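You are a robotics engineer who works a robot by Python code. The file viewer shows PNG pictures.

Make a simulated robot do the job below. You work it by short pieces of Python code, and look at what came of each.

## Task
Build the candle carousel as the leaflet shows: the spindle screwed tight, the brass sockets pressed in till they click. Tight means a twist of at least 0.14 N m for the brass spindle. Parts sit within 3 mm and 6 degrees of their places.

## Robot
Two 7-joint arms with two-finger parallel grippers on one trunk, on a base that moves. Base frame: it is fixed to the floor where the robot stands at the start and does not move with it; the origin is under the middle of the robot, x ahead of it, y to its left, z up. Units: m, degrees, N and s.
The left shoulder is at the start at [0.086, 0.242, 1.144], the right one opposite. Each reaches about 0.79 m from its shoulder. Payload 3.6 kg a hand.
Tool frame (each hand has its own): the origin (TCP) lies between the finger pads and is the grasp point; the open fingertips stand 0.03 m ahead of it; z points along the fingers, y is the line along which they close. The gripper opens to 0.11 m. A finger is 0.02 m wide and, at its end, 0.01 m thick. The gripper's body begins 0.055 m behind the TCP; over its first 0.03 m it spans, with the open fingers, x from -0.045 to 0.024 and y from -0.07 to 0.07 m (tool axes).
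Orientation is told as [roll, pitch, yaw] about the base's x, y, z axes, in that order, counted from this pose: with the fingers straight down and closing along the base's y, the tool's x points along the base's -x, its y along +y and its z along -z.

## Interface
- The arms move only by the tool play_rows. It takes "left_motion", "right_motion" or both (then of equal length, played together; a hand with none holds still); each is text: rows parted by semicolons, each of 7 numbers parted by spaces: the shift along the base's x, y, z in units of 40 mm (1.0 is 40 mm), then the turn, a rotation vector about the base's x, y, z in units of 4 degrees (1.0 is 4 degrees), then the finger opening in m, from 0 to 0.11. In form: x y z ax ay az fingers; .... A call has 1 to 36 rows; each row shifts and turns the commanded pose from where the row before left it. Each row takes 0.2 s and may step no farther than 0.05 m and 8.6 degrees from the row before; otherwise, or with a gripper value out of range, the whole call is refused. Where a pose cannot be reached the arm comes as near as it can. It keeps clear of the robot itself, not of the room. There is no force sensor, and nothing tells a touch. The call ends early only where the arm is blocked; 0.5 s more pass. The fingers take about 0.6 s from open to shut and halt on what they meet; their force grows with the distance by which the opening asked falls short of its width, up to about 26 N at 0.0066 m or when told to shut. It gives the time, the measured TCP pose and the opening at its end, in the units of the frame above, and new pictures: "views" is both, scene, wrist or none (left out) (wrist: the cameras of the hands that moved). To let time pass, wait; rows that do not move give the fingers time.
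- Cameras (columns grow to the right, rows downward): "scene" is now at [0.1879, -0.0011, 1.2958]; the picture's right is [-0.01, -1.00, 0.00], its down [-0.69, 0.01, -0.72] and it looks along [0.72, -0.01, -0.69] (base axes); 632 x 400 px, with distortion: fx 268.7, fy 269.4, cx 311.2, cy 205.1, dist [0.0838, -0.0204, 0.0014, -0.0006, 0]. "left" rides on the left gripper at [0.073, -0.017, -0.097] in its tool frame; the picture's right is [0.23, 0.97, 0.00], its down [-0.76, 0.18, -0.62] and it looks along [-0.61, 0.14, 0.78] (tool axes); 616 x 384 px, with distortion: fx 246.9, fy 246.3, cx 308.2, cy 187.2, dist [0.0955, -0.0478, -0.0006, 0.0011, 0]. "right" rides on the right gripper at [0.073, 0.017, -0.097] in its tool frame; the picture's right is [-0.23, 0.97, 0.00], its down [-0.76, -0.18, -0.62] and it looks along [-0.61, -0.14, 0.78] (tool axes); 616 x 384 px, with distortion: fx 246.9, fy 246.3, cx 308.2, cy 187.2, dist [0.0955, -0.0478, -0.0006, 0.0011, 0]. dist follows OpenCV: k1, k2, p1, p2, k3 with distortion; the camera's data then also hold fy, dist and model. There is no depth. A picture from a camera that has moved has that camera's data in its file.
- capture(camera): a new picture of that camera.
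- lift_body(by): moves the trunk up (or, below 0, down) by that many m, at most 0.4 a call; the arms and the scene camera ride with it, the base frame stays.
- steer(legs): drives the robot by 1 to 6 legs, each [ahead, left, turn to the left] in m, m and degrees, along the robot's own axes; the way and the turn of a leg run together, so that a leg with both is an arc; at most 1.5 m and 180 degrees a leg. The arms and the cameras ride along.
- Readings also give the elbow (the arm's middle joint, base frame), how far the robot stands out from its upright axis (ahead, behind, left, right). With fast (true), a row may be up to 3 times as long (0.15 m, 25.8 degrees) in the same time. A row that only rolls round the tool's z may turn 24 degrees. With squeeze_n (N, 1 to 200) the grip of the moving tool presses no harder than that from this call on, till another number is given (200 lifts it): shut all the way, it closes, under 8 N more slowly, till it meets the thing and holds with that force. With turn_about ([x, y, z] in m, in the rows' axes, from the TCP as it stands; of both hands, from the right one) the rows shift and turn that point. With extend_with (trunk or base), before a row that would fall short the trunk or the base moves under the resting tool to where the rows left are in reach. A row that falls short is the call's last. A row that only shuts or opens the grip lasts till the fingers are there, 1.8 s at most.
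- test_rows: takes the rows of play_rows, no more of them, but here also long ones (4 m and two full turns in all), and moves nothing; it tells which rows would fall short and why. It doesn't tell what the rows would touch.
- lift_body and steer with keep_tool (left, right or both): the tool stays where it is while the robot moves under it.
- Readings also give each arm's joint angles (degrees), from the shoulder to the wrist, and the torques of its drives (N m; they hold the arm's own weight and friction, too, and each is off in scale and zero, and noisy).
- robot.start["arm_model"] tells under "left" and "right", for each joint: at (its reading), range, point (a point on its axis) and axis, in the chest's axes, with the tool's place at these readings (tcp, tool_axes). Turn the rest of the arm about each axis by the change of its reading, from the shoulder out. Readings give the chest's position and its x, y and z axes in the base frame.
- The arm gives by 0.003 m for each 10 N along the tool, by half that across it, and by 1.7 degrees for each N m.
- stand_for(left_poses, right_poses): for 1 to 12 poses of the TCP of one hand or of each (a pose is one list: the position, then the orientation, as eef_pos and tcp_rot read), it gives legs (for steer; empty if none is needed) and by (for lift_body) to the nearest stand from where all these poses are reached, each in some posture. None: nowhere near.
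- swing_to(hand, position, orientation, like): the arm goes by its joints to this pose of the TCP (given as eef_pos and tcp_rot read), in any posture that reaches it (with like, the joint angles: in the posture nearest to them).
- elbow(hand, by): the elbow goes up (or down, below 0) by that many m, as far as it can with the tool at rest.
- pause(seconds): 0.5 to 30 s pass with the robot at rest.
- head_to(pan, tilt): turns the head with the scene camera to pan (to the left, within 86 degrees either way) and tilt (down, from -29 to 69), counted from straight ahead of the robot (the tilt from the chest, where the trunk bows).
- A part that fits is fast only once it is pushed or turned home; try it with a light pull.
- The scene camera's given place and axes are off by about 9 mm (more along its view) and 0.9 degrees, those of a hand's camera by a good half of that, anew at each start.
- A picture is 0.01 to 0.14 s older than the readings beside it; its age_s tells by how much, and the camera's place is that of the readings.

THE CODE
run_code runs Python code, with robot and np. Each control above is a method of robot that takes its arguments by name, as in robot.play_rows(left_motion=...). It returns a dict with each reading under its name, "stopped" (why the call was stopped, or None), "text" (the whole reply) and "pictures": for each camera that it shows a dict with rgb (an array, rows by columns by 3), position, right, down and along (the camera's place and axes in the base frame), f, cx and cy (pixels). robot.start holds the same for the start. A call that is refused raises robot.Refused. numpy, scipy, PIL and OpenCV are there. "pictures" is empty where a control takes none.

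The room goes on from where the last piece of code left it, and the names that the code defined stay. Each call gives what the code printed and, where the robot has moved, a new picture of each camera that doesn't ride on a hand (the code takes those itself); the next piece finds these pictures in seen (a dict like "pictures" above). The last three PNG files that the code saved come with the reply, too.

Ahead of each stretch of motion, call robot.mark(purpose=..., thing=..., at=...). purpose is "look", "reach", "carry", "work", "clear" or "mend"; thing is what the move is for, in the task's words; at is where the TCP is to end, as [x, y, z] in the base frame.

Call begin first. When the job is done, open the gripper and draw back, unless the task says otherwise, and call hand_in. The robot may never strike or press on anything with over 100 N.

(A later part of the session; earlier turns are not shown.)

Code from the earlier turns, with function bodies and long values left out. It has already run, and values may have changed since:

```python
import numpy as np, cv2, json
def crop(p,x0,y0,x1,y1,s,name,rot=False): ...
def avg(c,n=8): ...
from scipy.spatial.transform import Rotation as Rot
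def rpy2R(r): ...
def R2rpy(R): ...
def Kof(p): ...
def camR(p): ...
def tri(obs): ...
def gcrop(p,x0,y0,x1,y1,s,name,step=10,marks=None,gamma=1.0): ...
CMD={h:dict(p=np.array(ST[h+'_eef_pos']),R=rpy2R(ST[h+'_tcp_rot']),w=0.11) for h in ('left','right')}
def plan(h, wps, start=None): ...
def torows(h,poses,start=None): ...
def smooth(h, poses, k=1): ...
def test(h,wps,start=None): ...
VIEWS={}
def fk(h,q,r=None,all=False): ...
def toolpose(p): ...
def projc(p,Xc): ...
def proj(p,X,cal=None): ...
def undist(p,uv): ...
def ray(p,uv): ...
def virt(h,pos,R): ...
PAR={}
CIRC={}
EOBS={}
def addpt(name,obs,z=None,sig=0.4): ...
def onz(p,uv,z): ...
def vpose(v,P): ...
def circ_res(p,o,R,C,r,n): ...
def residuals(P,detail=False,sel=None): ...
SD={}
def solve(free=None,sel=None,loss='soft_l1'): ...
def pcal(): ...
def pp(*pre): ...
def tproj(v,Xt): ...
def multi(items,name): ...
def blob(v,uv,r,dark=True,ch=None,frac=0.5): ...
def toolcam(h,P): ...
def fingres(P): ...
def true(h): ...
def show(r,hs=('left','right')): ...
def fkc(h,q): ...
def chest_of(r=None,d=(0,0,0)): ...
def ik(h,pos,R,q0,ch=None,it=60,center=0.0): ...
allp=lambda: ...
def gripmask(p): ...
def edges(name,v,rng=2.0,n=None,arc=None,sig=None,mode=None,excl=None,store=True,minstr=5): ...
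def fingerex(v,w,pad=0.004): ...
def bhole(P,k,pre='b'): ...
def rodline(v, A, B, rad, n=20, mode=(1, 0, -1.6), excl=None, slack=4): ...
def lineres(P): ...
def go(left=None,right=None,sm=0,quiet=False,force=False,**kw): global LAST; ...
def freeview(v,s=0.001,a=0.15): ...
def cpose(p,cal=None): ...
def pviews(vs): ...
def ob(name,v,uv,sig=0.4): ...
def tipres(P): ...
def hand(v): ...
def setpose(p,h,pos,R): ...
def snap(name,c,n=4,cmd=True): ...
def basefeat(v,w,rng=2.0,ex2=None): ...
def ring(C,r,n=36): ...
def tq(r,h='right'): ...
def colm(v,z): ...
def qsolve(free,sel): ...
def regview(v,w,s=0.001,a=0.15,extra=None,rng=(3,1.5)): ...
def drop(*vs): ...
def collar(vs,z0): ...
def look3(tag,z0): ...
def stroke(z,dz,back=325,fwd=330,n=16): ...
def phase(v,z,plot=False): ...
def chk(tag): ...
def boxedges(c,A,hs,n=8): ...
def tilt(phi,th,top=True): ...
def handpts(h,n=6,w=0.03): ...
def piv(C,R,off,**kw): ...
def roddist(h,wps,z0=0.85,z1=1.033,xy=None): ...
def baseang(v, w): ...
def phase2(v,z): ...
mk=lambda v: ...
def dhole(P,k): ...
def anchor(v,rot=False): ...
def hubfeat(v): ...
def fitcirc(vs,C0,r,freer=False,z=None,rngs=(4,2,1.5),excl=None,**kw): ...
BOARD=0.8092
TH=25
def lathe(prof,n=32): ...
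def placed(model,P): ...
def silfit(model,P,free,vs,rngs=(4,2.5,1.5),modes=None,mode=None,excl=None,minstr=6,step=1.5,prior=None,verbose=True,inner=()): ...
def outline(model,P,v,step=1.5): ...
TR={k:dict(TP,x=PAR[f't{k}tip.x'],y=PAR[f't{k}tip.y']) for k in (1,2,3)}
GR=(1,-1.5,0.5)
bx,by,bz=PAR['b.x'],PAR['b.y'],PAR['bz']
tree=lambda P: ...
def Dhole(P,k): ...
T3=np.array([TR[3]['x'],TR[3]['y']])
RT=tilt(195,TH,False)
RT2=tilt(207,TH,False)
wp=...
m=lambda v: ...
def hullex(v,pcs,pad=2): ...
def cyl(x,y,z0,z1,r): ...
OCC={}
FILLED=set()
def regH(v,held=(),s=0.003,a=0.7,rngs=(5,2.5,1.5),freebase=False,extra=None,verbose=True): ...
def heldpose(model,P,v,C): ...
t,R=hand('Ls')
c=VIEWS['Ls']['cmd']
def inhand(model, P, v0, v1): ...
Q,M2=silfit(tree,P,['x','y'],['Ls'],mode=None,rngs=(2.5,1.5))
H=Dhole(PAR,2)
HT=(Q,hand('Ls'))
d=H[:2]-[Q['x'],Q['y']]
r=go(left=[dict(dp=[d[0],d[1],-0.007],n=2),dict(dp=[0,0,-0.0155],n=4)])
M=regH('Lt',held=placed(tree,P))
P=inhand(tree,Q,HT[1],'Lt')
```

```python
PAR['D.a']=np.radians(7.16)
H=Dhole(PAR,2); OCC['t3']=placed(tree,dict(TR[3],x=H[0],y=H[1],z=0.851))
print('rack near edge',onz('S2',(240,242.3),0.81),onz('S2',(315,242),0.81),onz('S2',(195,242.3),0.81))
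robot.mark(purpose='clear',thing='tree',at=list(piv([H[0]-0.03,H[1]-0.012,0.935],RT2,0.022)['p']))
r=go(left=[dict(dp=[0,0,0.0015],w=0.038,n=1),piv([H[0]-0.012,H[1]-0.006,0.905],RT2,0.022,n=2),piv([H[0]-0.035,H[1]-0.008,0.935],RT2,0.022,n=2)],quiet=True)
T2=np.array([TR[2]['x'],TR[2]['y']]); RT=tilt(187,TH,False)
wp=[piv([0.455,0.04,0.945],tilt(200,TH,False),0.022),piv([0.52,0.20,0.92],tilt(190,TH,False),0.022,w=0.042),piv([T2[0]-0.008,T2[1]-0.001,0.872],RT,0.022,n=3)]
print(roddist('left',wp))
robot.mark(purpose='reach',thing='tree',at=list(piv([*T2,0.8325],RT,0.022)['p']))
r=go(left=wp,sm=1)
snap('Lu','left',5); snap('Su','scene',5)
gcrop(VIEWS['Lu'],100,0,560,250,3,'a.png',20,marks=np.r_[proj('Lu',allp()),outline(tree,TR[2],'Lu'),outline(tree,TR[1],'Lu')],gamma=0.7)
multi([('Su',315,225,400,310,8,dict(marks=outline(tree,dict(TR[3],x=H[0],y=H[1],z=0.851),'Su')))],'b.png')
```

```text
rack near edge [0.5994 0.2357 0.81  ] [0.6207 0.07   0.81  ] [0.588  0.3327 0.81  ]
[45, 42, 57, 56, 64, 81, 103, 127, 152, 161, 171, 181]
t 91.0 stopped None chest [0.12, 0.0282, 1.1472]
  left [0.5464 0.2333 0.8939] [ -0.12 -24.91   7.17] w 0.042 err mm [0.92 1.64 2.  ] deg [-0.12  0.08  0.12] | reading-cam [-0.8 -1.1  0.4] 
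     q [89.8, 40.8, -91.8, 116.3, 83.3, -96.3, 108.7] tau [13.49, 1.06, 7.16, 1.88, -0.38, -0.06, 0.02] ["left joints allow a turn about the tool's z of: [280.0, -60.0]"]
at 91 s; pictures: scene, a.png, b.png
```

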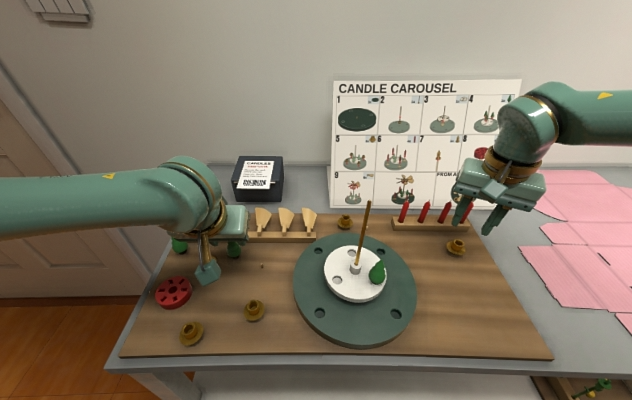

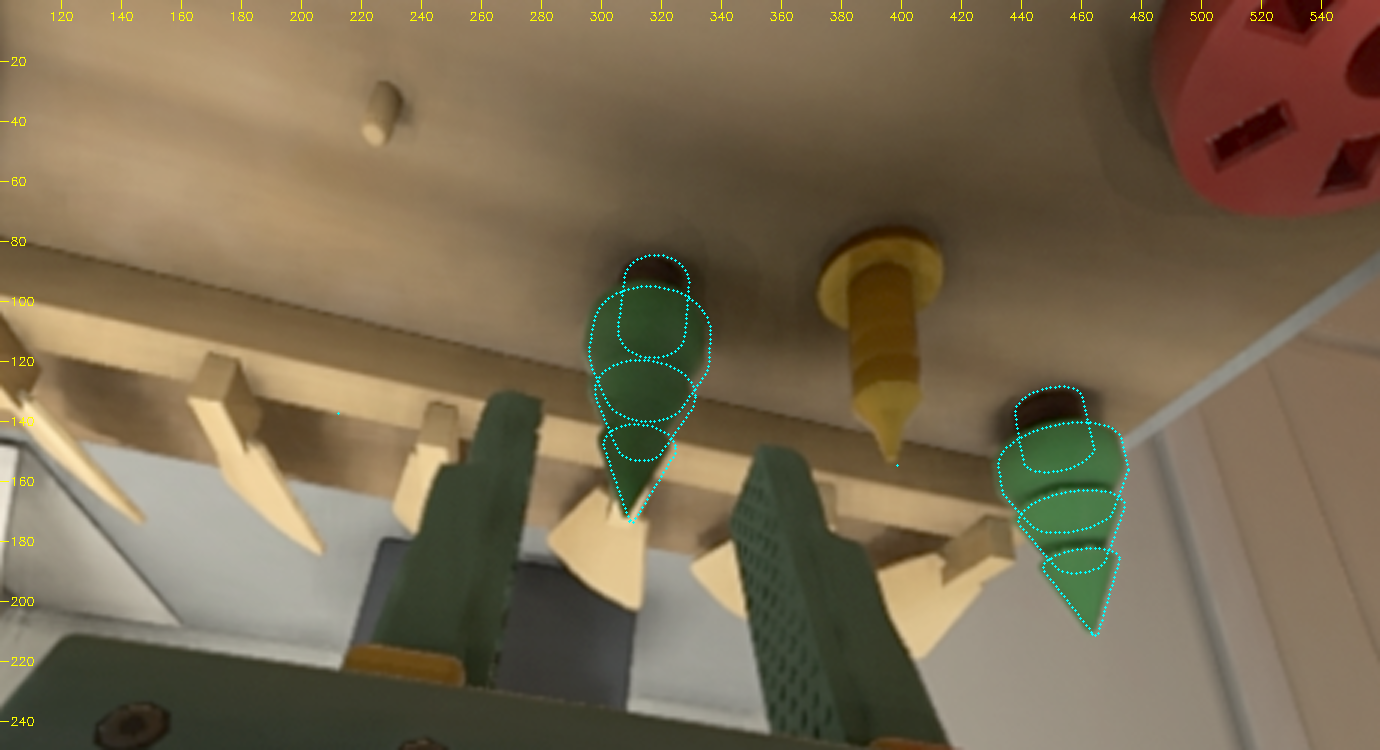

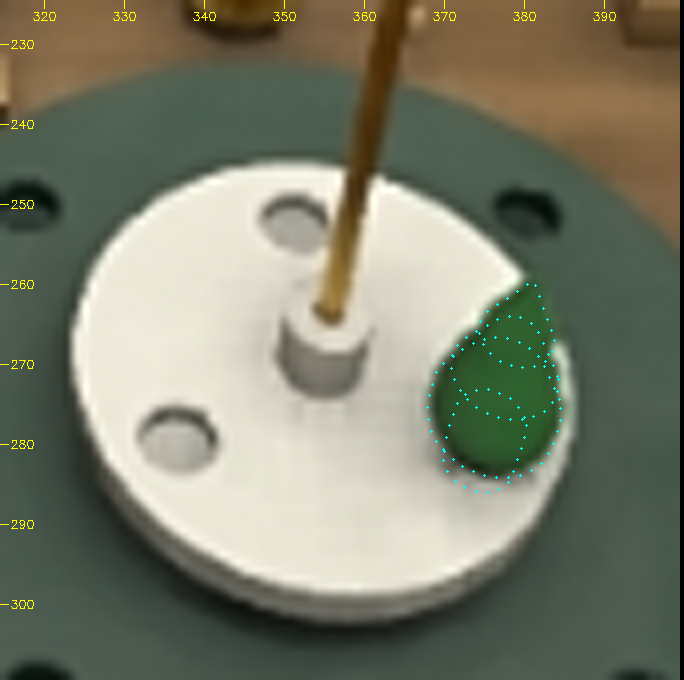

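```python
Q,_=silfit(tree,TR[2],['x','y'],['Lu'],modes=['n',GR,GR,GR],rngs=(2.5,1.5)); Q1,_=silfit(tree,TR[1],['x','y'],['Lu'],modes=['n',GR,GR,GR],rngs=(2.5,1.5))
regview('Su',0); drop('Su')
for g in (2,1.5):
    edges('D','Su',rng=g,mode=(-.3,-.3,-.5),arc=(100,180),excl=lambda q:q[0]>375)
    for k in range(2): edges(f'D{k}','Su',rng=g,mode=(.33,.33,.33))
    qsolve(lambda k:k=='D.a',lambda n,v:n.startswith('D'))
print(np.degrees(PAR['D.a'])); drop('Su')
T2=np.array([Q['x'],Q['y']]); H=Dhole(PAR,0); RT2=tilt(65,TH,False)
wp=[dict(dp=[0,0,0.025],n=2),piv([0.565,0.21,0.90],tilt(175,TH,False),0.022,n=2),piv([0.585,0.10,0.92],tilt(110,TH,False),0.022),piv([0.58,0.025,0.908],tilt(72,TH,False),0.022),piv([H[0],H[1],0.893],RT2,0.022,n=3)]
pre=[piv([*T2,0.8325],RT,0.022,w=0.036,n=4),dict(w=0.0,n=1),dict(n=1)]
print(roddist('left',pre+wp+[dict(dp=[0,0,-0.02]),dict(w=0.038)])); test('left',pre+wp+[dict(dp=[0,0,-0.02])])
```

```text
{'x': 0.5621, 'y': 0.2322} {'Lu': (108, -0.0, 0.32)}
{'x': 0.5611, 'y': 0.3458} {'Lu': (107, -0.04, 0.21)}
7.286639156929416
[181, 181, 180, 180, 180, 180, 180, 180, 174, 166, 156, 147, 138, 130, 123, 117, 112, 107, 102, 93, 83, 73, 64, 55, 47, 36, 26, 16, 16, 9]
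29 rows: every row is in reach
at 91 s; pictures: scene
```

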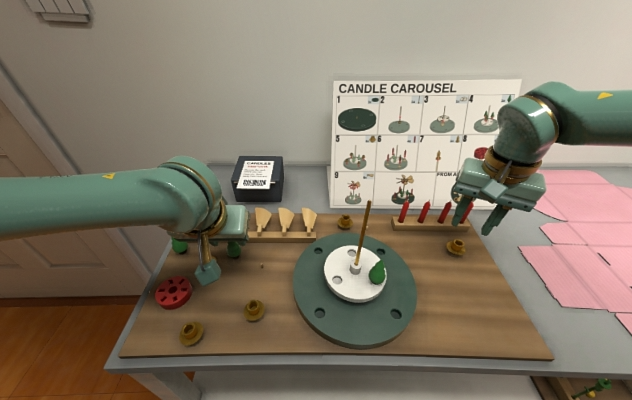

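```python
RT2=tilt(48,TH,False)
wp=[dict(dp=[0,0,0.025],n=2),piv([0.565,0.21,0.90],tilt(172,TH,False),0.022,n=2),piv([0.585,0.10,0.92],tilt(105,TH,False),0.022,va=8.4),piv([0.582,0.02,0.908],tilt(56,TH,False),0.022,va=8.4),piv([H[0],H[1],0.893],RT2,0.022,n=3)]
print(roddist('left',[dict(w=0.027)]+wp+[dict(dp=[0,0,-0.02]),dict(w=0.035)])); test('left',pre+wp+[dict(dp=[0,0,-0.02])])
r=go(left=pre,quiet=True); print(r['left_width']); G=(CMD['left']['p'].copy(),CMD['left']['R'].copy())
robot.mark(purpose='carry',thing='tree',at=list(piv([H[0],H[1],0.874],RT2,0.022)['p']))
r=go(left=wp,sm=1)
snap('Lv','left',6)
P=inhand(tree,Q,G,'Lv'); M=regH('Lv',held=placed(tree,P)); P=inhand(tree,Q,G,'Lv'); print('expected',{k:round(P[k],4) for k in('x','y','z','rx','ry')})
Q2,M2=silfit(tree,P,['x','y'],['Lv'],mode=None,rngs=(2.5,1.5))
H=Dhole(PAR,0); print('hole',H)
gcrop(VIEWS['Lv'],150,40,450,250,4,'a.png',20,marks=np.r_[M,outline(tree,Q2,'Lv'),proj('Lv',ring(H,0.0094))],gamma=0.6)
```

```text
[181, 181, 181, 176, 167, 156, 146, 137, 130, 123, 117, 112, 102, 91, 80, 70, 61, 53, 45, 36, 27, 17, 17, 17]
28 rows: every row is in reach
0.0267
t 97.4 stopped None chest [0.1201, 0.0278, 1.1472]
  left [0.5714 0.0011 0.915 ] [   0.03  -24.83 -132.03] w 0.0267 err mm [0.24 1.12 2.09] deg [ 0.11 -0.13 -0.01] | reading-cam [ 0.1  0.4 -0.5] 
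     q [86.5, -3.3, -75.0, 55.6, 130.1, -111.0, -45.5] tau [17.93, -1.57, 5.79, 2.93, 0.4, 0.23, 0.01] ["left joints allow a turn about the tool's z of: [140.0, -240.0]"]
Lv {'base': (64, -0.29, 0.28), 'D': (27, 0.22, 0.11), 'B1': (25, -0.4, 0.43), 'B3': (19, -0.32, 0.48), 'D0': (18, 0.43, 0.52), 'D1': (23, -0.21, 0.42)} D.a 7.54
Lv [ 1.7 -0.  -0.2] [ 0.16  0.07 -0.31]
  sd [0.31 0.32 0.23]
expected {'x': np.float64(0.566), 'y': np.float64(-0.0063), 'z': np.float64(0.8693), 'rx': np.float64(0.0028), 'ry': np.float64(0.0011)}
{'x': 0.5645, 'y': -0.0084} {'Lv': (85, -0.19, 0.36)}
hole [ 0.565  -0.0067  0.8585]
at 97 s; pictures: scene, a.png
```

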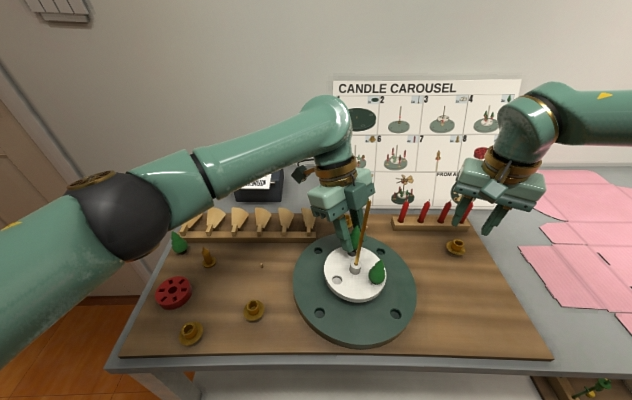

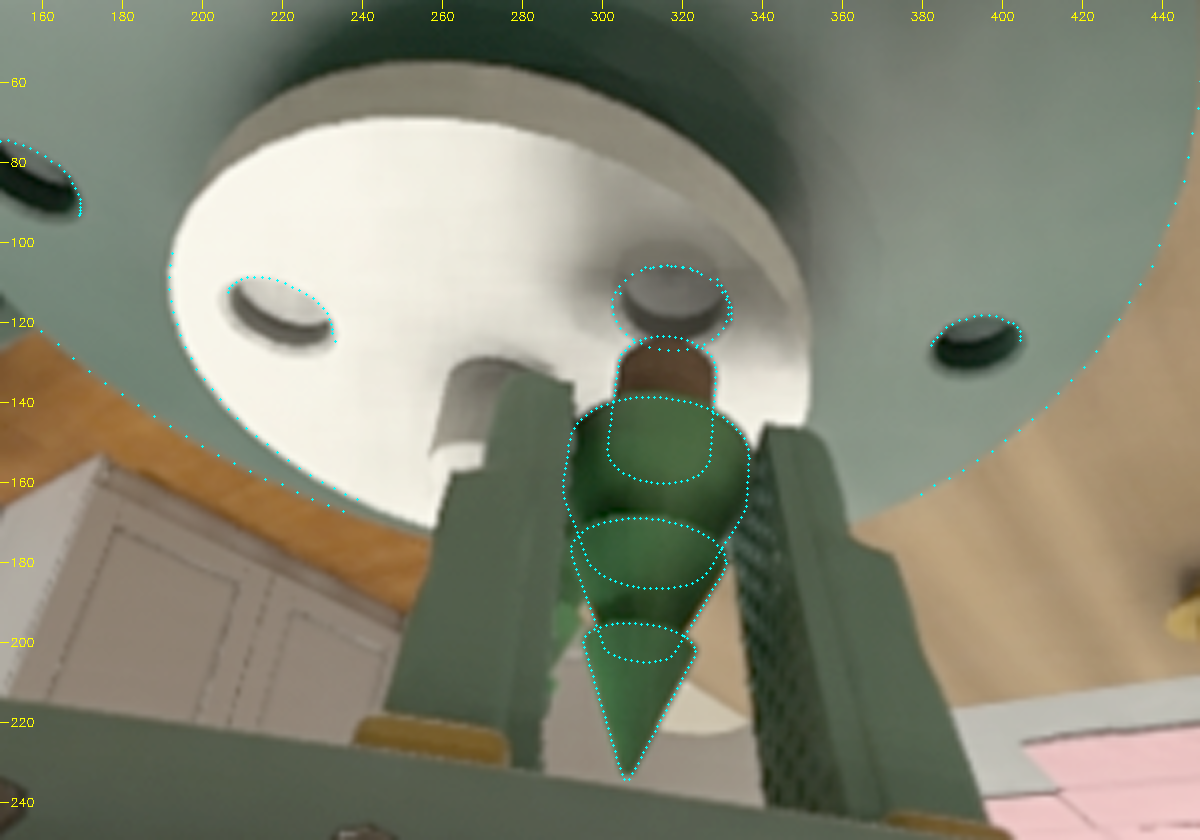

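```python
def intool(P,v):
    t,R=hand(v); return ((np.array([P['x'],P['y'],P['z']])-t)@R*1000).round(2)
Qa,_=silfit(tree,HT[0],['x','y','z'],['Ls'],mode=None,rngs=(1.5,1.5)); print(intool(Qa,'Ls'),intool(HT[0],'Ls'))
Qb,_=silfit(tree,Q2,['x','y','z'],['Lv'],mode=None,rngs=(1.5,1.5)); print(intool(Qb,'Lv'),intool(Q2,'Lv'),intool(P,'Lv'))
Qc,_=silfit(tree,Q2,['x','y','z','rx','ry'],['Lv'],mode=None,rngs=(1.5,1.5)); print(intool(Qc,'Lv'))
snap('Sv','scene',6); regview('Sv',0,extra=hubfeat); drop('Sv')
multi([('Sv',335,215,385,265,12,dict(marks=outline(tree,Q2,'Sv'),gamma=0.7)),('Sv',335,215,385,265,12,dict(gamma=0.7))],'a.png')
```

```text
{'x': 0.5106, 'y': -0.0494, 'z': 0.8709} {'Ls': (88, -0.03, 0.23)}
[10.45  0.24 42.55] [10.14  0.32 42.98]
{'x': 0.5643, 'y': -0.0087, 'z': 0.8693} {'Lv': (87, -0.08, 0.25)}
[ 7.16  0.38 44.37] [ 7.57  0.3  44.17] [ 9.85 -0.   43.12]
{'x': 0.5649, 'y': -0.0078, 'z': 0.8709, 'rx': np.float64(-3.0), 'ry': np.float64(2.1)} {'Lv': (88, -0.01, 0.19)}
[ 7.51  0.14 42.48]
at 97 s; pictures: a.png
```

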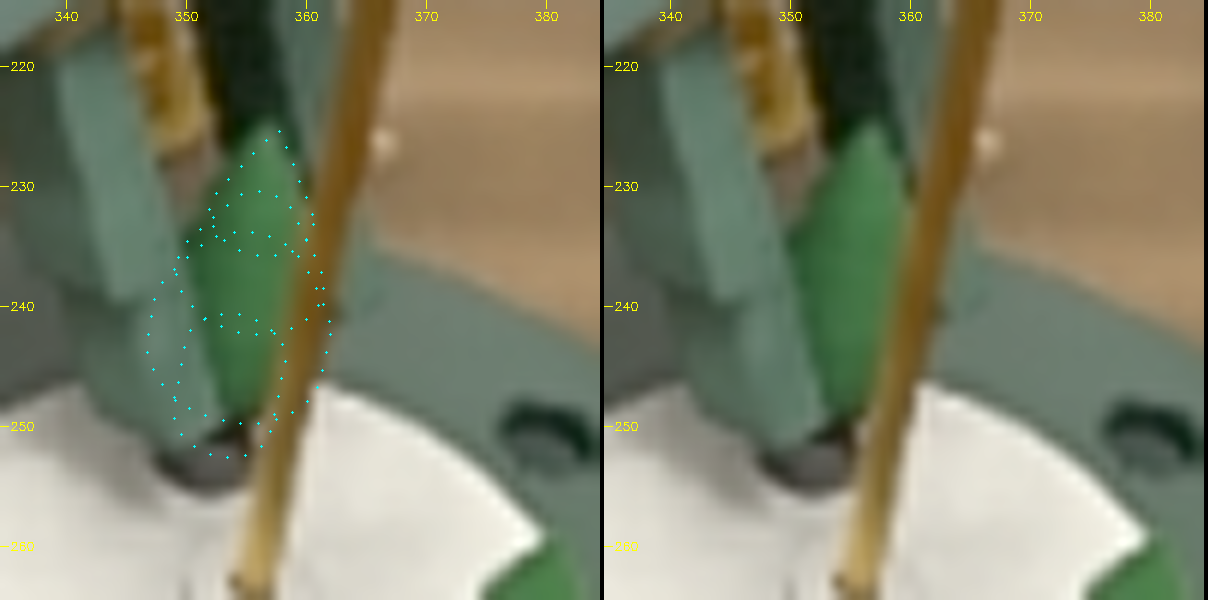

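```python
anchor('Lv'); HT=(Qc,hand('Lv')); d=H[:2]-[0.5648,-0.0079]; DA=PAR['D.a']
r=go(left=[dict(dp=[d[0],d[1],-0.006],n=2),dict(dp=[0,0,-0.0143],n=4)])
snap('Lw','left',4)
gcrop(VIEWS['Lw'],180,80,420,250,5,'a.png',20,gamma=0.6)
```

```text
anchor left [ 1.1   0.46 -0.35] [ 0.16  0.07 -0.31]
t 98.7 stopped None chest [0.12, 0.0283, 1.1473]
  left [0.5704 0.0027 0.8961] [   0.11  -25.   -132.18] w 0.0267 err mm [-2.08  1.05  3.78] deg [-0.07 -0.08 -0.14] | reading-cam [ 1.  -0.9 -0.6] 
     q [84.4, -3.5, -75.0, 54.6, 127.7, -109.5, -47.6] tau [14.7, -1.46, 4.92, 3.16, 0.08, 0.17, -0.01] ["left joints allow a turn about the tool's z of: [130.0, -240.0]"]
at 99 s; pictures: scene, a.png
```

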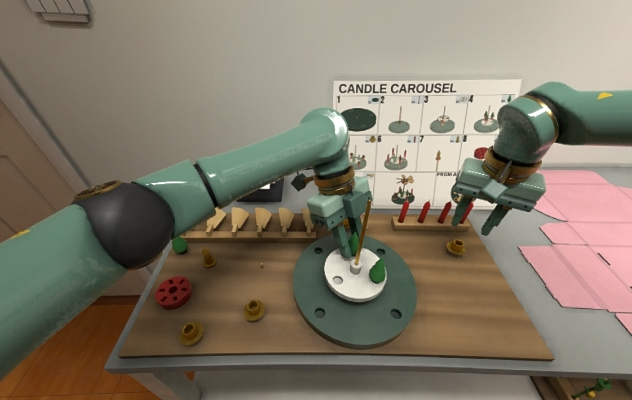

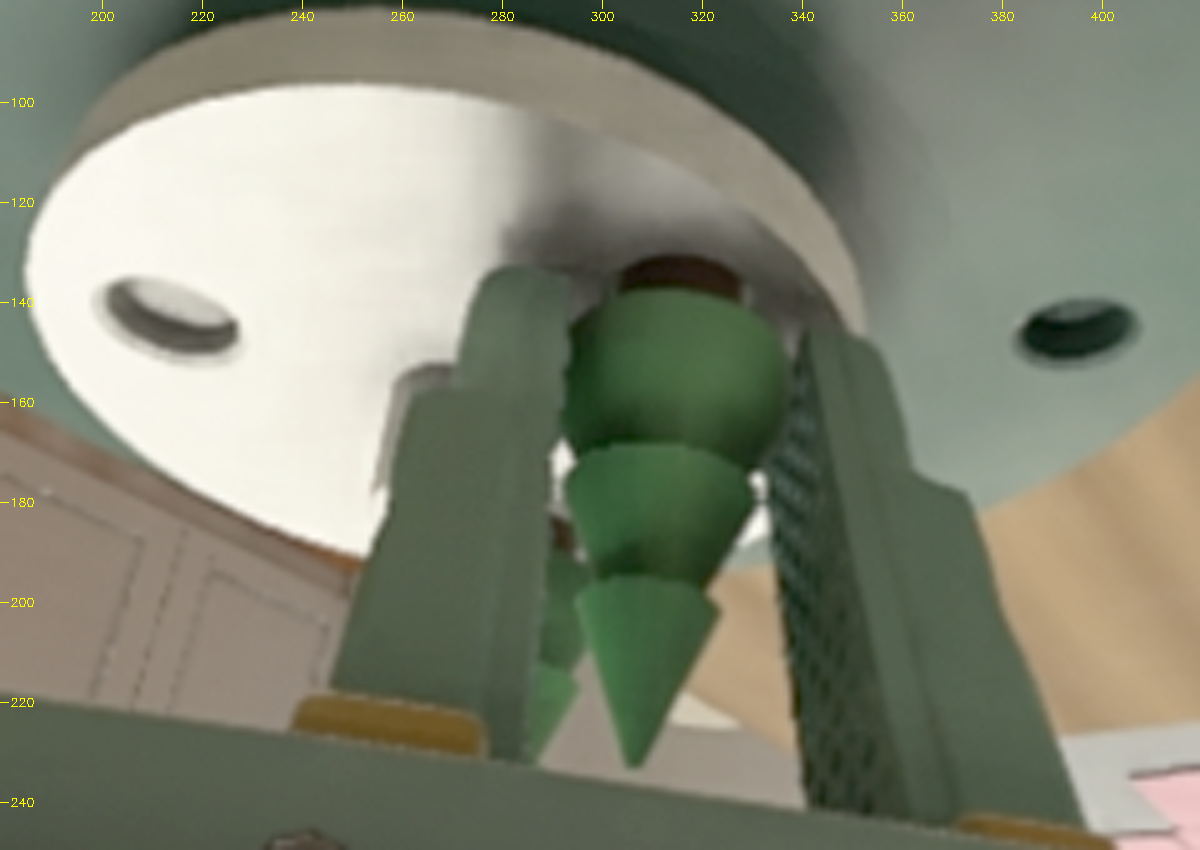

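```python
FILLED.add('D0'); OCC['t2']=placed(tree,dict(TR[3],x=H[0],y=H[1],z=0.851))
u=np.array([np.cos(np.radians(48)),np.sin(np.radians(48))])
robot.mark(purpose='clear',thing='tree',at=list(piv([*(H[:2]+0.04*u),0.93],RT2,0.022)['p']))
r=go(left=[dict(dp=[0,0,0.001],w=0.036,n=1),piv([*(H[:2]+0.013*u),0.903],RT2,0.022,n=2),piv([*(H[:2]+0.036*u),0.93],tilt(52,TH,False),0.022,n=2)],quiet=True)
T1=np.array([Q1['x'],Q1['y']])
wp=[piv([0.57,0.17,0.94],tilt(120,TH,False),0.022,va=8.4),piv([0.545,0.32,0.91],tilt(180,TH,False),0.022,w=0.04,va=8.4),piv([T1[0]-0.008,T1[1]-0.001,0.872],RT,0.022,n=3)]
print(roddist('left',wp))
robot.mark(purpose='reach',thing='tree',at=list(piv([*T1,0.8325],RT,0.022)['p']))
r=go(left=wp,sm=1)
snap('Lx','left',5); snap('Sx','scene',5)
Q,_=silfit(tree,Q1,['x','y'],['Lx'],modes=['n',GR,GR,GR],rngs=(4,2.5,1.5)); Qz,_=silfit(tree,Q,['x','y','z'],['Lx'],modes=['n',GR,GR,GR],rngs=(1.5,1.5))
gcrop(VIEWS['Lx'],60,0,460,250,3,'a.png',20,marks=np.r_[proj('Lx',allp()),outline(tree,Q1,'Lx')],gamma=0.7)
multi([('Sx',315,215,400,310,8,dict(marks=np.concatenate([outline(tree,dict(TR[3],x=h[0],y=h[1],z=0.851),'Sx') for h in (Dhole(PAR,0),Dhole(PAR,2))])))],'b.png')
```

```text
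[60, 69, 80, 92, 104, 117, 130, 145, 159, 174, 186, 198, 211, 226, 241, 257, 274, 281, 287, 293]
t 104.5 stopped None chest [0.1198, 0.0284, 1.1476]
  left [0.5419 0.345  0.8936] [ -0.17 -25.1    7.03] w 0.0395 err mm [-1.99  1.35  1.64] deg [-0.14 -0.12 -0.04] | reading-cam [ 2.2 -1.4 -0.4] 
     q [85.4, 58.4, -86.5, 116.3, 81.5, -85.9, 87.7] tau [12.28, 1.51, 7.58, 1.71, -0.34, -0.09, 0.06] ["left joints allow a turn about the tool's z of: [260.0, -80.0]"]
{'x': 0.5633, 'y': 0.3462} {'Lx': (110, -0.23, 0.41)}
{'x': 0.5618, 'y': 0.3457, 'z': 0.8105} {'Lx': (108, 0.02, 0.25)}
at 104 s; pictures: scene, a.png, b.png
```

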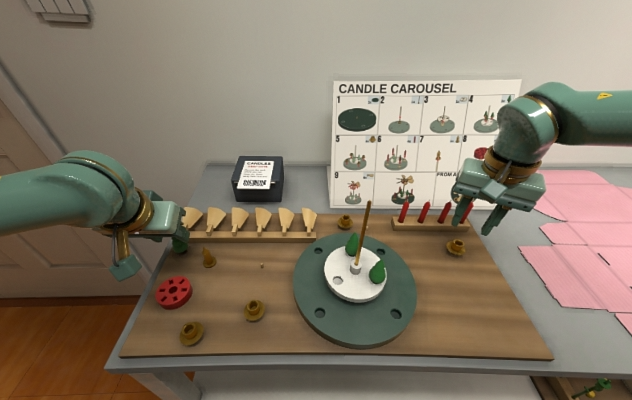

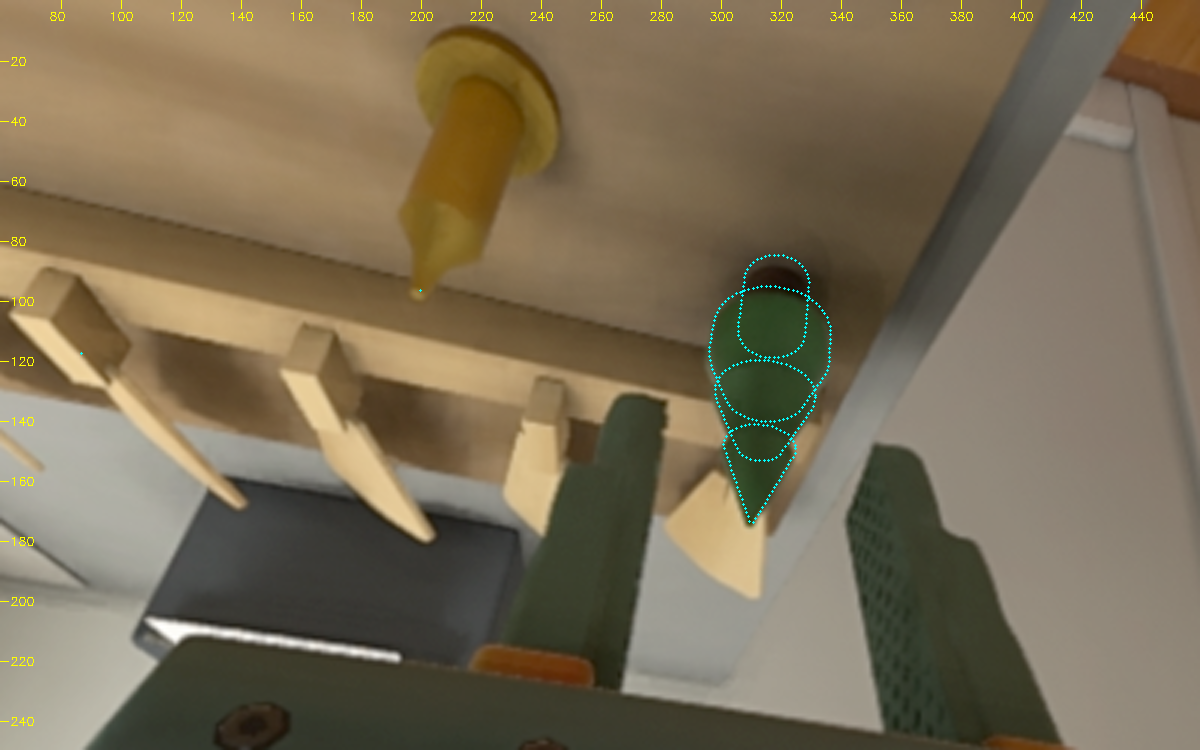

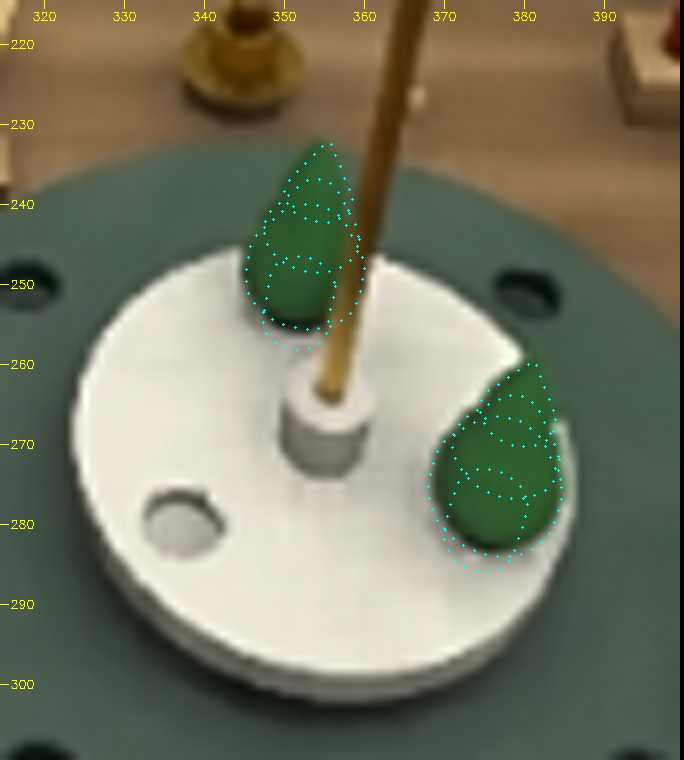

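```python
Q=Qz; T1=np.array([Q['x'],Q['y']]); H=Dhole(PAR,1); RT2=tilt(145,TH,False)
pre=[piv([*T1,Q['z']+0.0233],RT,0.022,w=0.036,n=4),dict(w=0.0,n=1),dict(n=1)]
wp=[dict(dp=[0,0,0.028],n=2),piv([0.55,0.32,0.905],tilt(183,TH,False),0.022,n=2),piv([0.50,0.10,0.915],tilt(152,TH,False),0.022),piv([0.495,0.035,0.903],RT2,0.022),piv([H[0],H[1],0.893],RT2,0.022,n=2)]
print(roddist('left',[dict(w=0.027)]+wp+[dict(dp=[0,0,-0.02]),dict(w=0.036)])); test('left',pre+wp+[dict(dp=[0,0,-0.02])])
r=go(left=pre,quiet=True); print(r['left_width']); G=(CMD['left']['p'].copy(),CMD['left']['R'].copy())
robot.mark(purpose='carry',thing='tree',at=list(piv([H[0],H[1],0.874],RT2,0.022)['p']))
r=go(left=wp,sm=1)
snap('Ly','left',6)
P=inhand(tree,Q,G,'Ly'); M=regH('Ly',held=placed(tree,P)); P=inhand(tree,Q,G,'Ly'); print('expected',{k:round(P[k],4) for k in('x','y','z','rx','ry')})
Q2,M2=silfit(tree,P,['x','y','z'],['Ly'],mode=None,rngs=(3,2,1.5)); Qc,_=silfit(tree,Q2,['x','y','z','rx','ry'],['Ly'],mode=None,rngs=(1.5,1.5))
H=Dhole(PAR,1); print('hole',H)
gcrop(VIEWS['Ly'],170,40,470,250,4,'a.png',20,marks=np.r_[M,outline(tree,Q2,'Ly'),proj('Ly',ring(H,0.0094))],gamma=0.6)
```

```text
[293, 293, 293, 283, 272, 243, 212, 183, 156, 130, 108, 89, 61, 40, 33, 25, 25, 26]
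22 rows: every row is in reach
0.0267
t 109.8 stopped None chest [0.1196, 0.0283, 1.1474]
  left [0.4948 0.0248 0.9158] [ -0.11 -24.92 -35.06] w 0.0267 err mm [-0.06  0.42  2.81] deg [-0.04  0.13 -0.11] | reading-cam [-2.2 -1.1 -1.9] 
     q [89.5, 15.0, -89.9, 113.2, 86.0, -93.2, 85.9] tau [13.61, -1.05, 7.7, 1.63, -0.37, 0.15, -0.06] ["left joints allow a turn about the tool's z of: [260.0, -80.0]"]
Ly {'base': (67, -0.14, 0.27), 'D': (9, 0.09, 0.1), 'B0': (18, -0.45, 0.31), 'B2': (22, -0.46, 0.4), 'D1': (27, 0.11, 0.42)} D.a 7.73
Ly [-1.4  0.9  0.7] [-0.09  0.3  -0.28]
  sd [0.35 0.37 0.29]
expected {'x': np.float64(0.5003), 'y': np.float64(0.0193), 'z': np.float64(0.8699), 'rx': np.float64(-0.0016), 'ry': np.float64(0.0053)}
{'x': 0.5018, 'y': 0.0184, 'z': 0.8696} {'Ly': (83, 0.01, 0.27)}
{'x': 0.5023, 'y': 0.018, 'z': 0.8704, 'rx': np.float64(-1.6), 'ry': np.float64(-2.4)} {'Ly': (87, -0.0, 0.29)}
hole [0.5024 0.019  0.8585]
at 110 s; pictures: scene, a.png
```

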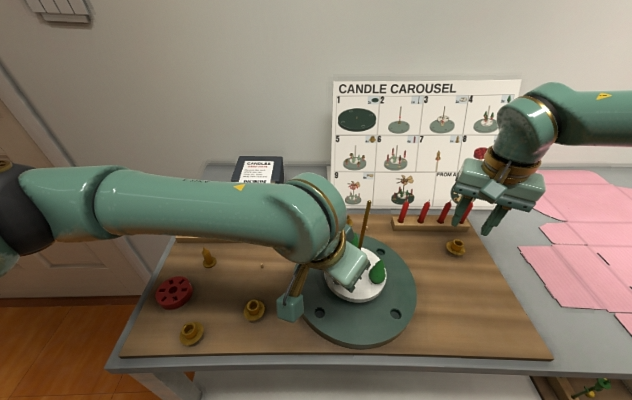

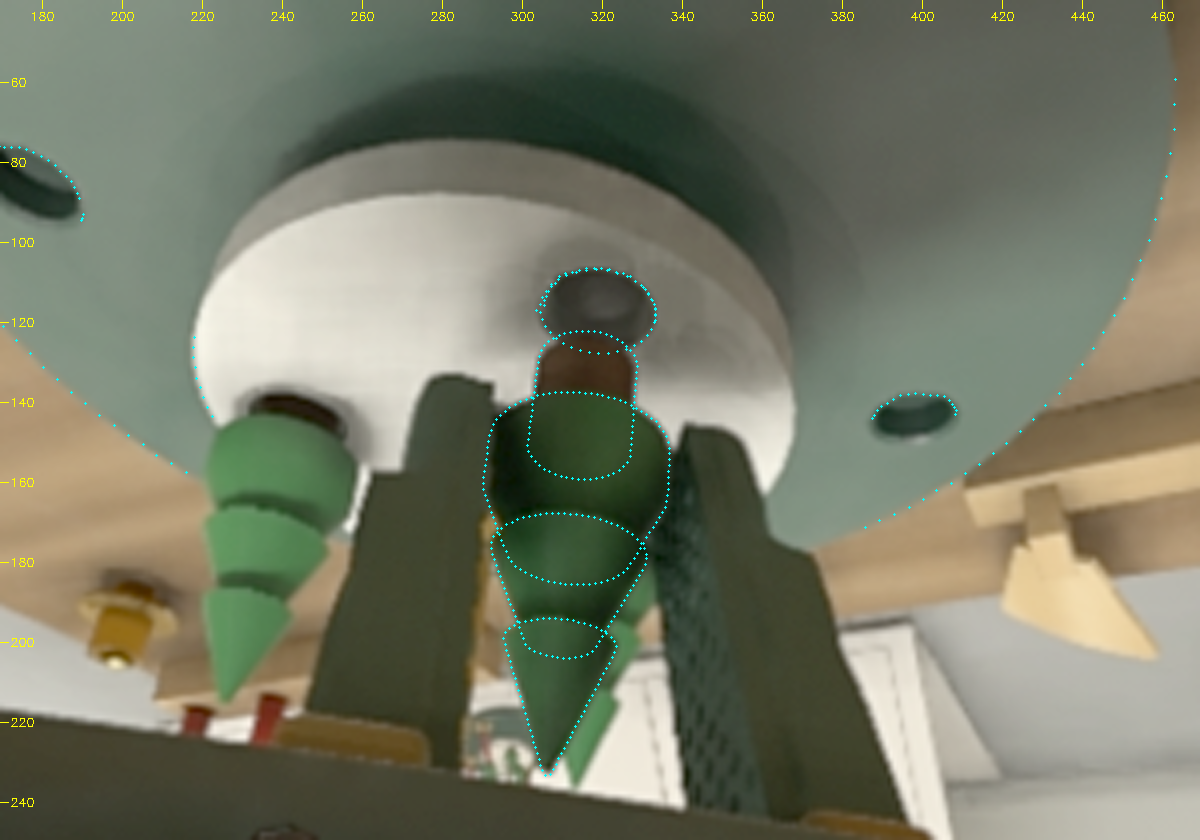

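```python
anchor('Ly'); d=H[:2]-[0.5020,0.0183]
r=go(left=[dict(dp=[d[0],d[1],-0.006],n=2),dict(dp=[0,0,-0.0143],n=4)])
snap('Lz','left',4)
gcrop(VIEWS['Lz'],190,80,430,250,5,'a.png',20,gamma=0.6)
```

```text
anchor left [-1.96  0.31  0.26] [-0.09  0.3  -0.28]
t 111.3 stopped None chest [0.1191, 0.0284, 1.1476]
  left [0.4946 0.0266 0.8962] [  0.06 -25.07 -35.08] w 0.0267 err mm [1.26 1.13 3.29] deg [ 0.   -0.09 -0.06] | reading-cam [ 0.1 -0.1 -1.6] 
     q [87.0, 15.2, -91.0, 112.3, 82.5, -91.6, 84.7] tau [12.21, -0.28, 6.02, 1.89, -0.08, 0.08, 0.05] ["left joints allow a turn about the tool's z of: [260.0, -90.0]"]
at 111 s; pictures: scene, a.png
```

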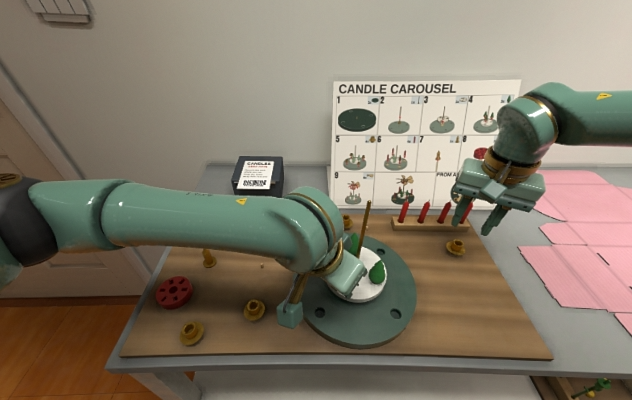

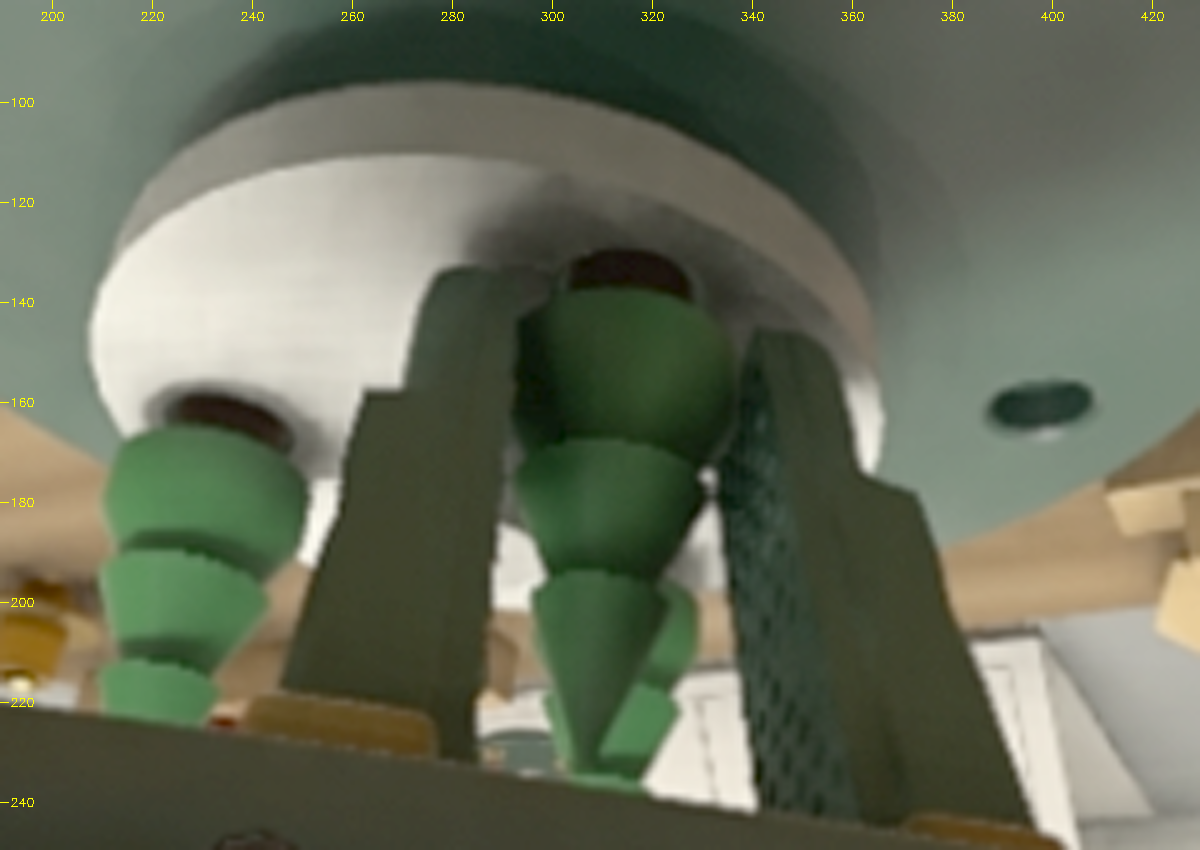

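```python
FILLED.add('D1'); OCC['t1']=placed(tree,dict(TR[3],x=H[0],y=H[1],z=0.851))
u=np.array([np.cos(np.radians(145)),np.sin(np.radians(145))])
robot.mark(purpose='clear',thing='tree',at=list(piv([*(H[:2]+0.036*u),0.92],RT2,0.022)['p']))
r=go(left=[dict(dp=[0,0,0.001],w=0.037,n=1),piv([*(H[:2]+0.013*u),0.90],RT2,0.022,n=2),piv([*(H[:2]+0.04*u),0.915],tilt(145,20,False),0.022,n=2)],quiet=True)
SB=np.array([PAR['sB.x'],PAR['sB.y']])
robot.mark(purpose='reach',thing='brass socket',at=[*SB,0.855])
r=go(left=[dict(p=[0.452,0.12,0.925],R=[0,-6,-36]),dict(p=[*SB,0.892],R=[0,0,-38],w=0.036,n=3)],sm=1)
snap('LA','left',5); snap('SA','scene',6)
sock=lambda P:lathe([[(P['rp'],0),(P['rp'],P['z1'])],[(P['rf'],P['z1']),(P['rf'],P['z2'])],[(P['rc'],P['z2']),(P['rc'],P['z3'])]])
SP=dict(rp=0.0083,z1=0.010,rf=0.0175,z2=0.012,rc=0.0098,z3=0.029,z=0.810)
for v,w in (('R2',.08),('R4',.04),('R5',.03)): VIEWS[v]['w']=w
P=dict(SP,x=PAR['sC.x'],y=PAR['sC.y'])
P,M=silfit(sock,P,['x','y','rf','z1','z2','rc','z3'],['Lp','R2','R4','R5','S2','L2'],modes=['n',None,None],rngs=(3,2,1.5),inner=((2,1),))
multi([('Lp',40,90,110,145,8,dict(marks=outline(sock,P,'Lp'),gamma=0.7)),('R2',380,0,430,45,9,dict(marks=outline(sock,P,'R2'),gamma=0.7)),('R5',335,35,390,90,8,dict(marks=outline(sock,P,'R5'),gamma=0.7))],'a.png')
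gcrop(VIEWS['LA'],200,20,420,200,5,'b.png',20,marks=outline(sock,dict(P,x=SB[0],y=SB[1]),'LA'),gamma=0.7)
multi([('SA',310,215,400,310,8,dict(marks=np.concatenate([outline(tree,dict(TR[3],x=h[0],y=h[1],z=0.851),'SA') for h in (Dhole(PAR,0),Dhole(PAR,1),Dhole(PAR,2))])))],'c.png')
```

```text
t 114.3 stopped None chest [0.1196, 0.0285, 1.1474]
  left [0.4489 0.1613 0.8937] [ -0.21  -0.14 -37.89] w 0.0368 err mm [1.06 1.39 1.72] deg [-0.25  0.02  0.11] | reading-cam [-0.2 -1.  -1. ] 
     q [95.1, 31.0, -95.6, 117.9, 113.3, -101.9, 74.5] tau [13.97, -0.52, 7.2, 1.82, 0.04, -0.02, 0.05] ["left joints allow a turn about the tool's z of: [270.0, -130.0]"]
{'x': 0.6788, 'y': 0.0064, 'rf': 0.0179, 'z1': 0.0122, 'z2': 0.0128, 'rc': 0.0098, 'z3': 0.0294} {'Lp': (87, -0.0, 0.49), 'R2': (76, -0.03, 0.41), 'R4': (86, 0.02, 0.21), 'R5': (104, -0.05, 0.23), 'S2': (24, 0.33, 0.81), 'L2': (9, 0.0, 0.07)}
at 114 s; pictures: scene, a.png, b.png, c.png
```

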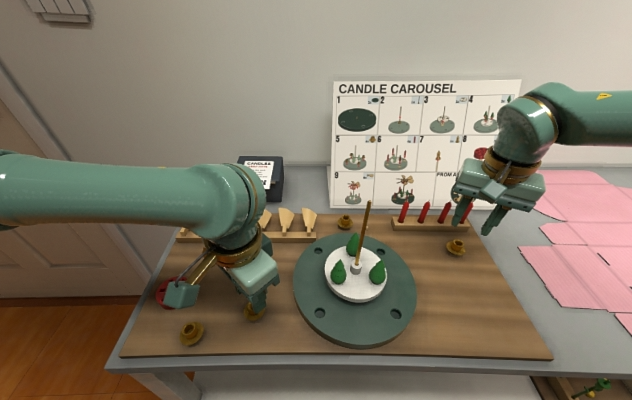

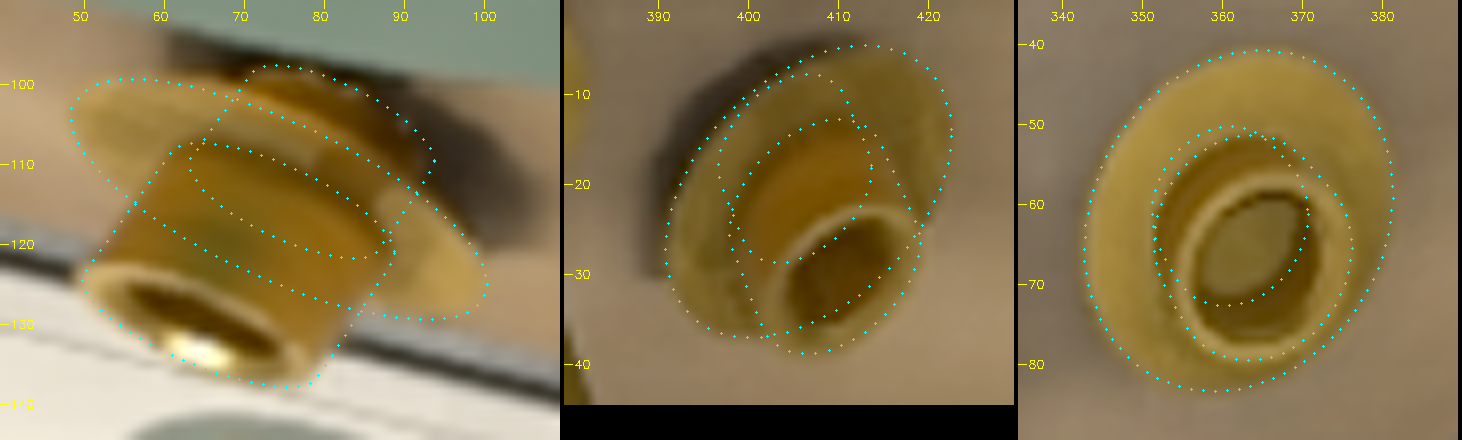

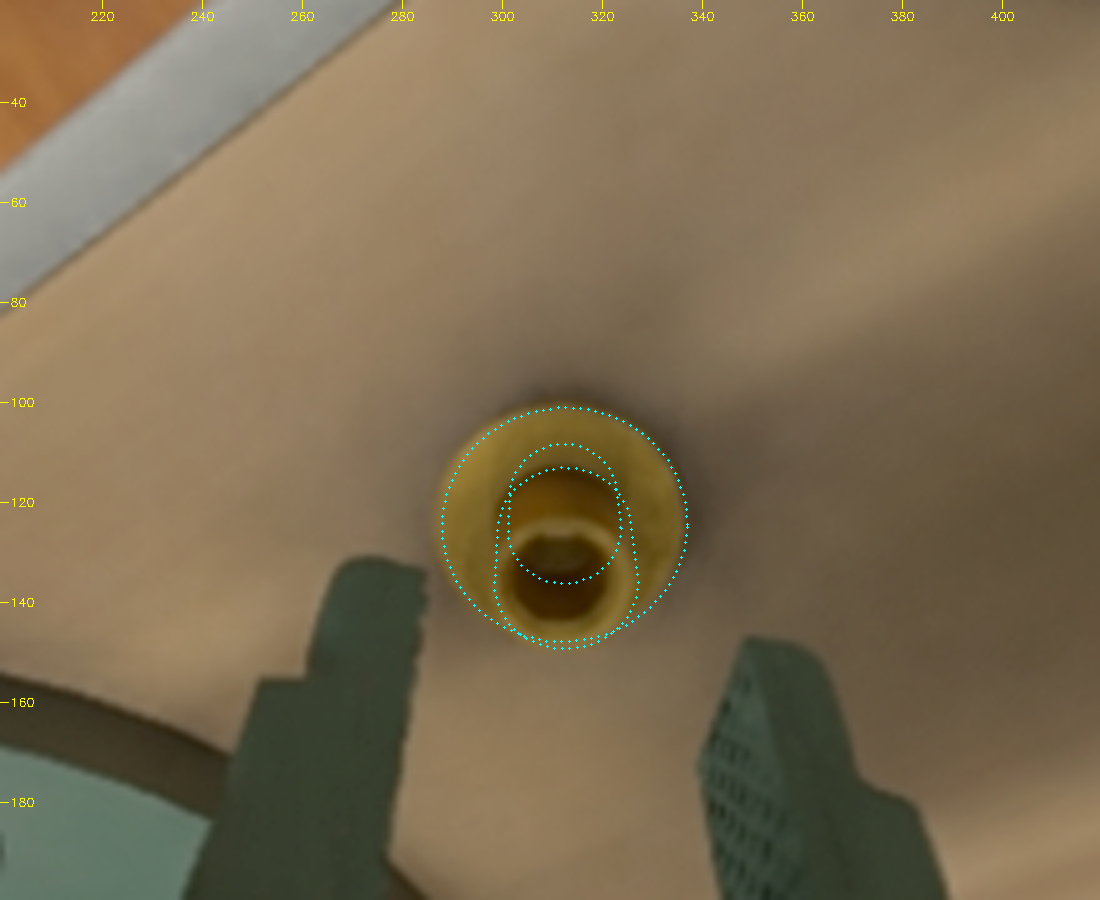

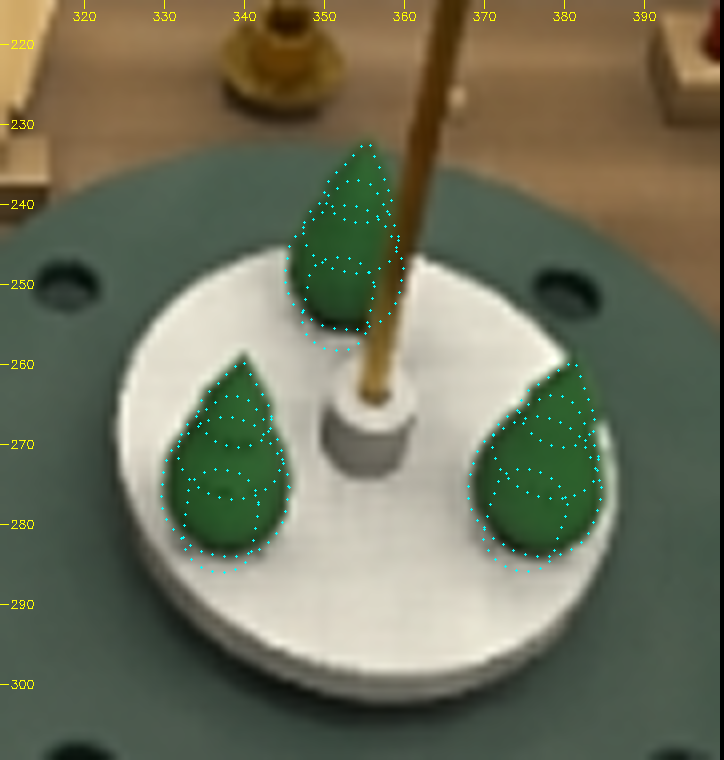

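```python
SP=dict(P,z1=0.0113,z2=0.0128); SKM=dict(modes=['n',(-.3,-.5,1),None],inner=((2,1),))
Q,M=silfit(sock,dict(SP,x=SB[0],y=SB[1]),['x','y','z'],['LA'],rngs=(3,2,1.5),prior={'z':(0.810,0.001)},**SKM)
FZ=0.0293
H=bhole(PAR,1); RS=rpy2R([0,0,-38])
pre=[dict(p=[Q['x'],Q['y'],Q['z']+0.014+FZ],w=0.03,n=4),dict(w=0.0,n=1),dict(n=1)]
wp=[dict(dp=[0,0,0.022],n=2),dict(p=[0.449,0.13,0.888],n=1),dict(p=[H[0],H[1]+0.01,0.888]),dict(p=[H[0],H[1],0.881],n=2)]
print(roddist('left',[dict(w=0.02)]+wp+[dict(dp=[0,0,-0.02]),dict(w=0.036)])); test('left',pre+wp+[dict(dp=[0,0,-0.03])])
r=go(left=pre,quiet=True); print(r['left_width']); G=(CMD['left']['p'].copy(),CMD['left']['R'].copy()); snap('LB','left',3)
robot.mark(purpose='carry',thing='brass socket',at=[H[0],H[1],0.862])
r=go(left=wp,sm=1)
snap('LC','left',6)
P=inhand(sock,Q,G,'LC'); M=regH('LC',held=placed(sock,P)); P=inhand(sock,Q,G,'LC'); print('expected',{k:round(P[k],4) for k in('x','y','z','rx','ry')})
Q2,M2=silfit(sock,P,['x','y','z'],['LC'],rngs=(3,2,1.5),prior={'z':(P['z'],0.001)},**SKM); print('hole',H)
gcrop(VIEWS['LC'],170,40,470,250,4,'a.png',20,marks=np.r_[M,outline(sock,Q2,'LC'),proj('LC',ring(H,0.0095))],gamma=0.6)
```

```text
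{'x': 0.4473, 'y': 0.1594, 'z': 0.8103} {'LA': (109, -0.02, 0.32)}
[137, 137, 137, 110, 89, 70, 53, 50, 47, 47, 47]
15 rows: every row is in reach
0.0186
t 118.3 stopped None chest [0.1195, 0.0283, 1.1478]
  left [0.4555 0.0458 0.8819] [ -0.11  -0.07 -37.9 ] w 0.0186 err mm [1.64 0.82 0.86] deg [-0.13  0.01  0.1 ] | reading-cam [-0.4 -0.   0.2] 
     q [93.5, 9.5, -95.9, 103.3, 113.3, -102.1, 81.7] tau [14.6, -0.64, 7.87, 1.64, 0.08, 0.08, 0.04] ["left joints allow a turn about the tool's z of: [280.0, -150.0]"]
LC {'base': (26, -0.0, 0.19)} D.a 7.73
LC [ 0.3  0.5 -0.6] [-0.23  0.09  0.09]
  sd [1.49 1.74 1.28]
expected {'x': np.float64(0.454), 'y': np.float64(0.0451), 'z': np.float64(0.8371), 'rx': np.float64(-0.004), 'ry': np.float64(0.0015)}
{'x': 0.4542, 'y': 0.045, 'z': 0.8377} {'LC': (47, -0.0, 0.23)}
hole [0.4539 0.045  0.8296]
at 118 s; pictures: scene, a.png
```

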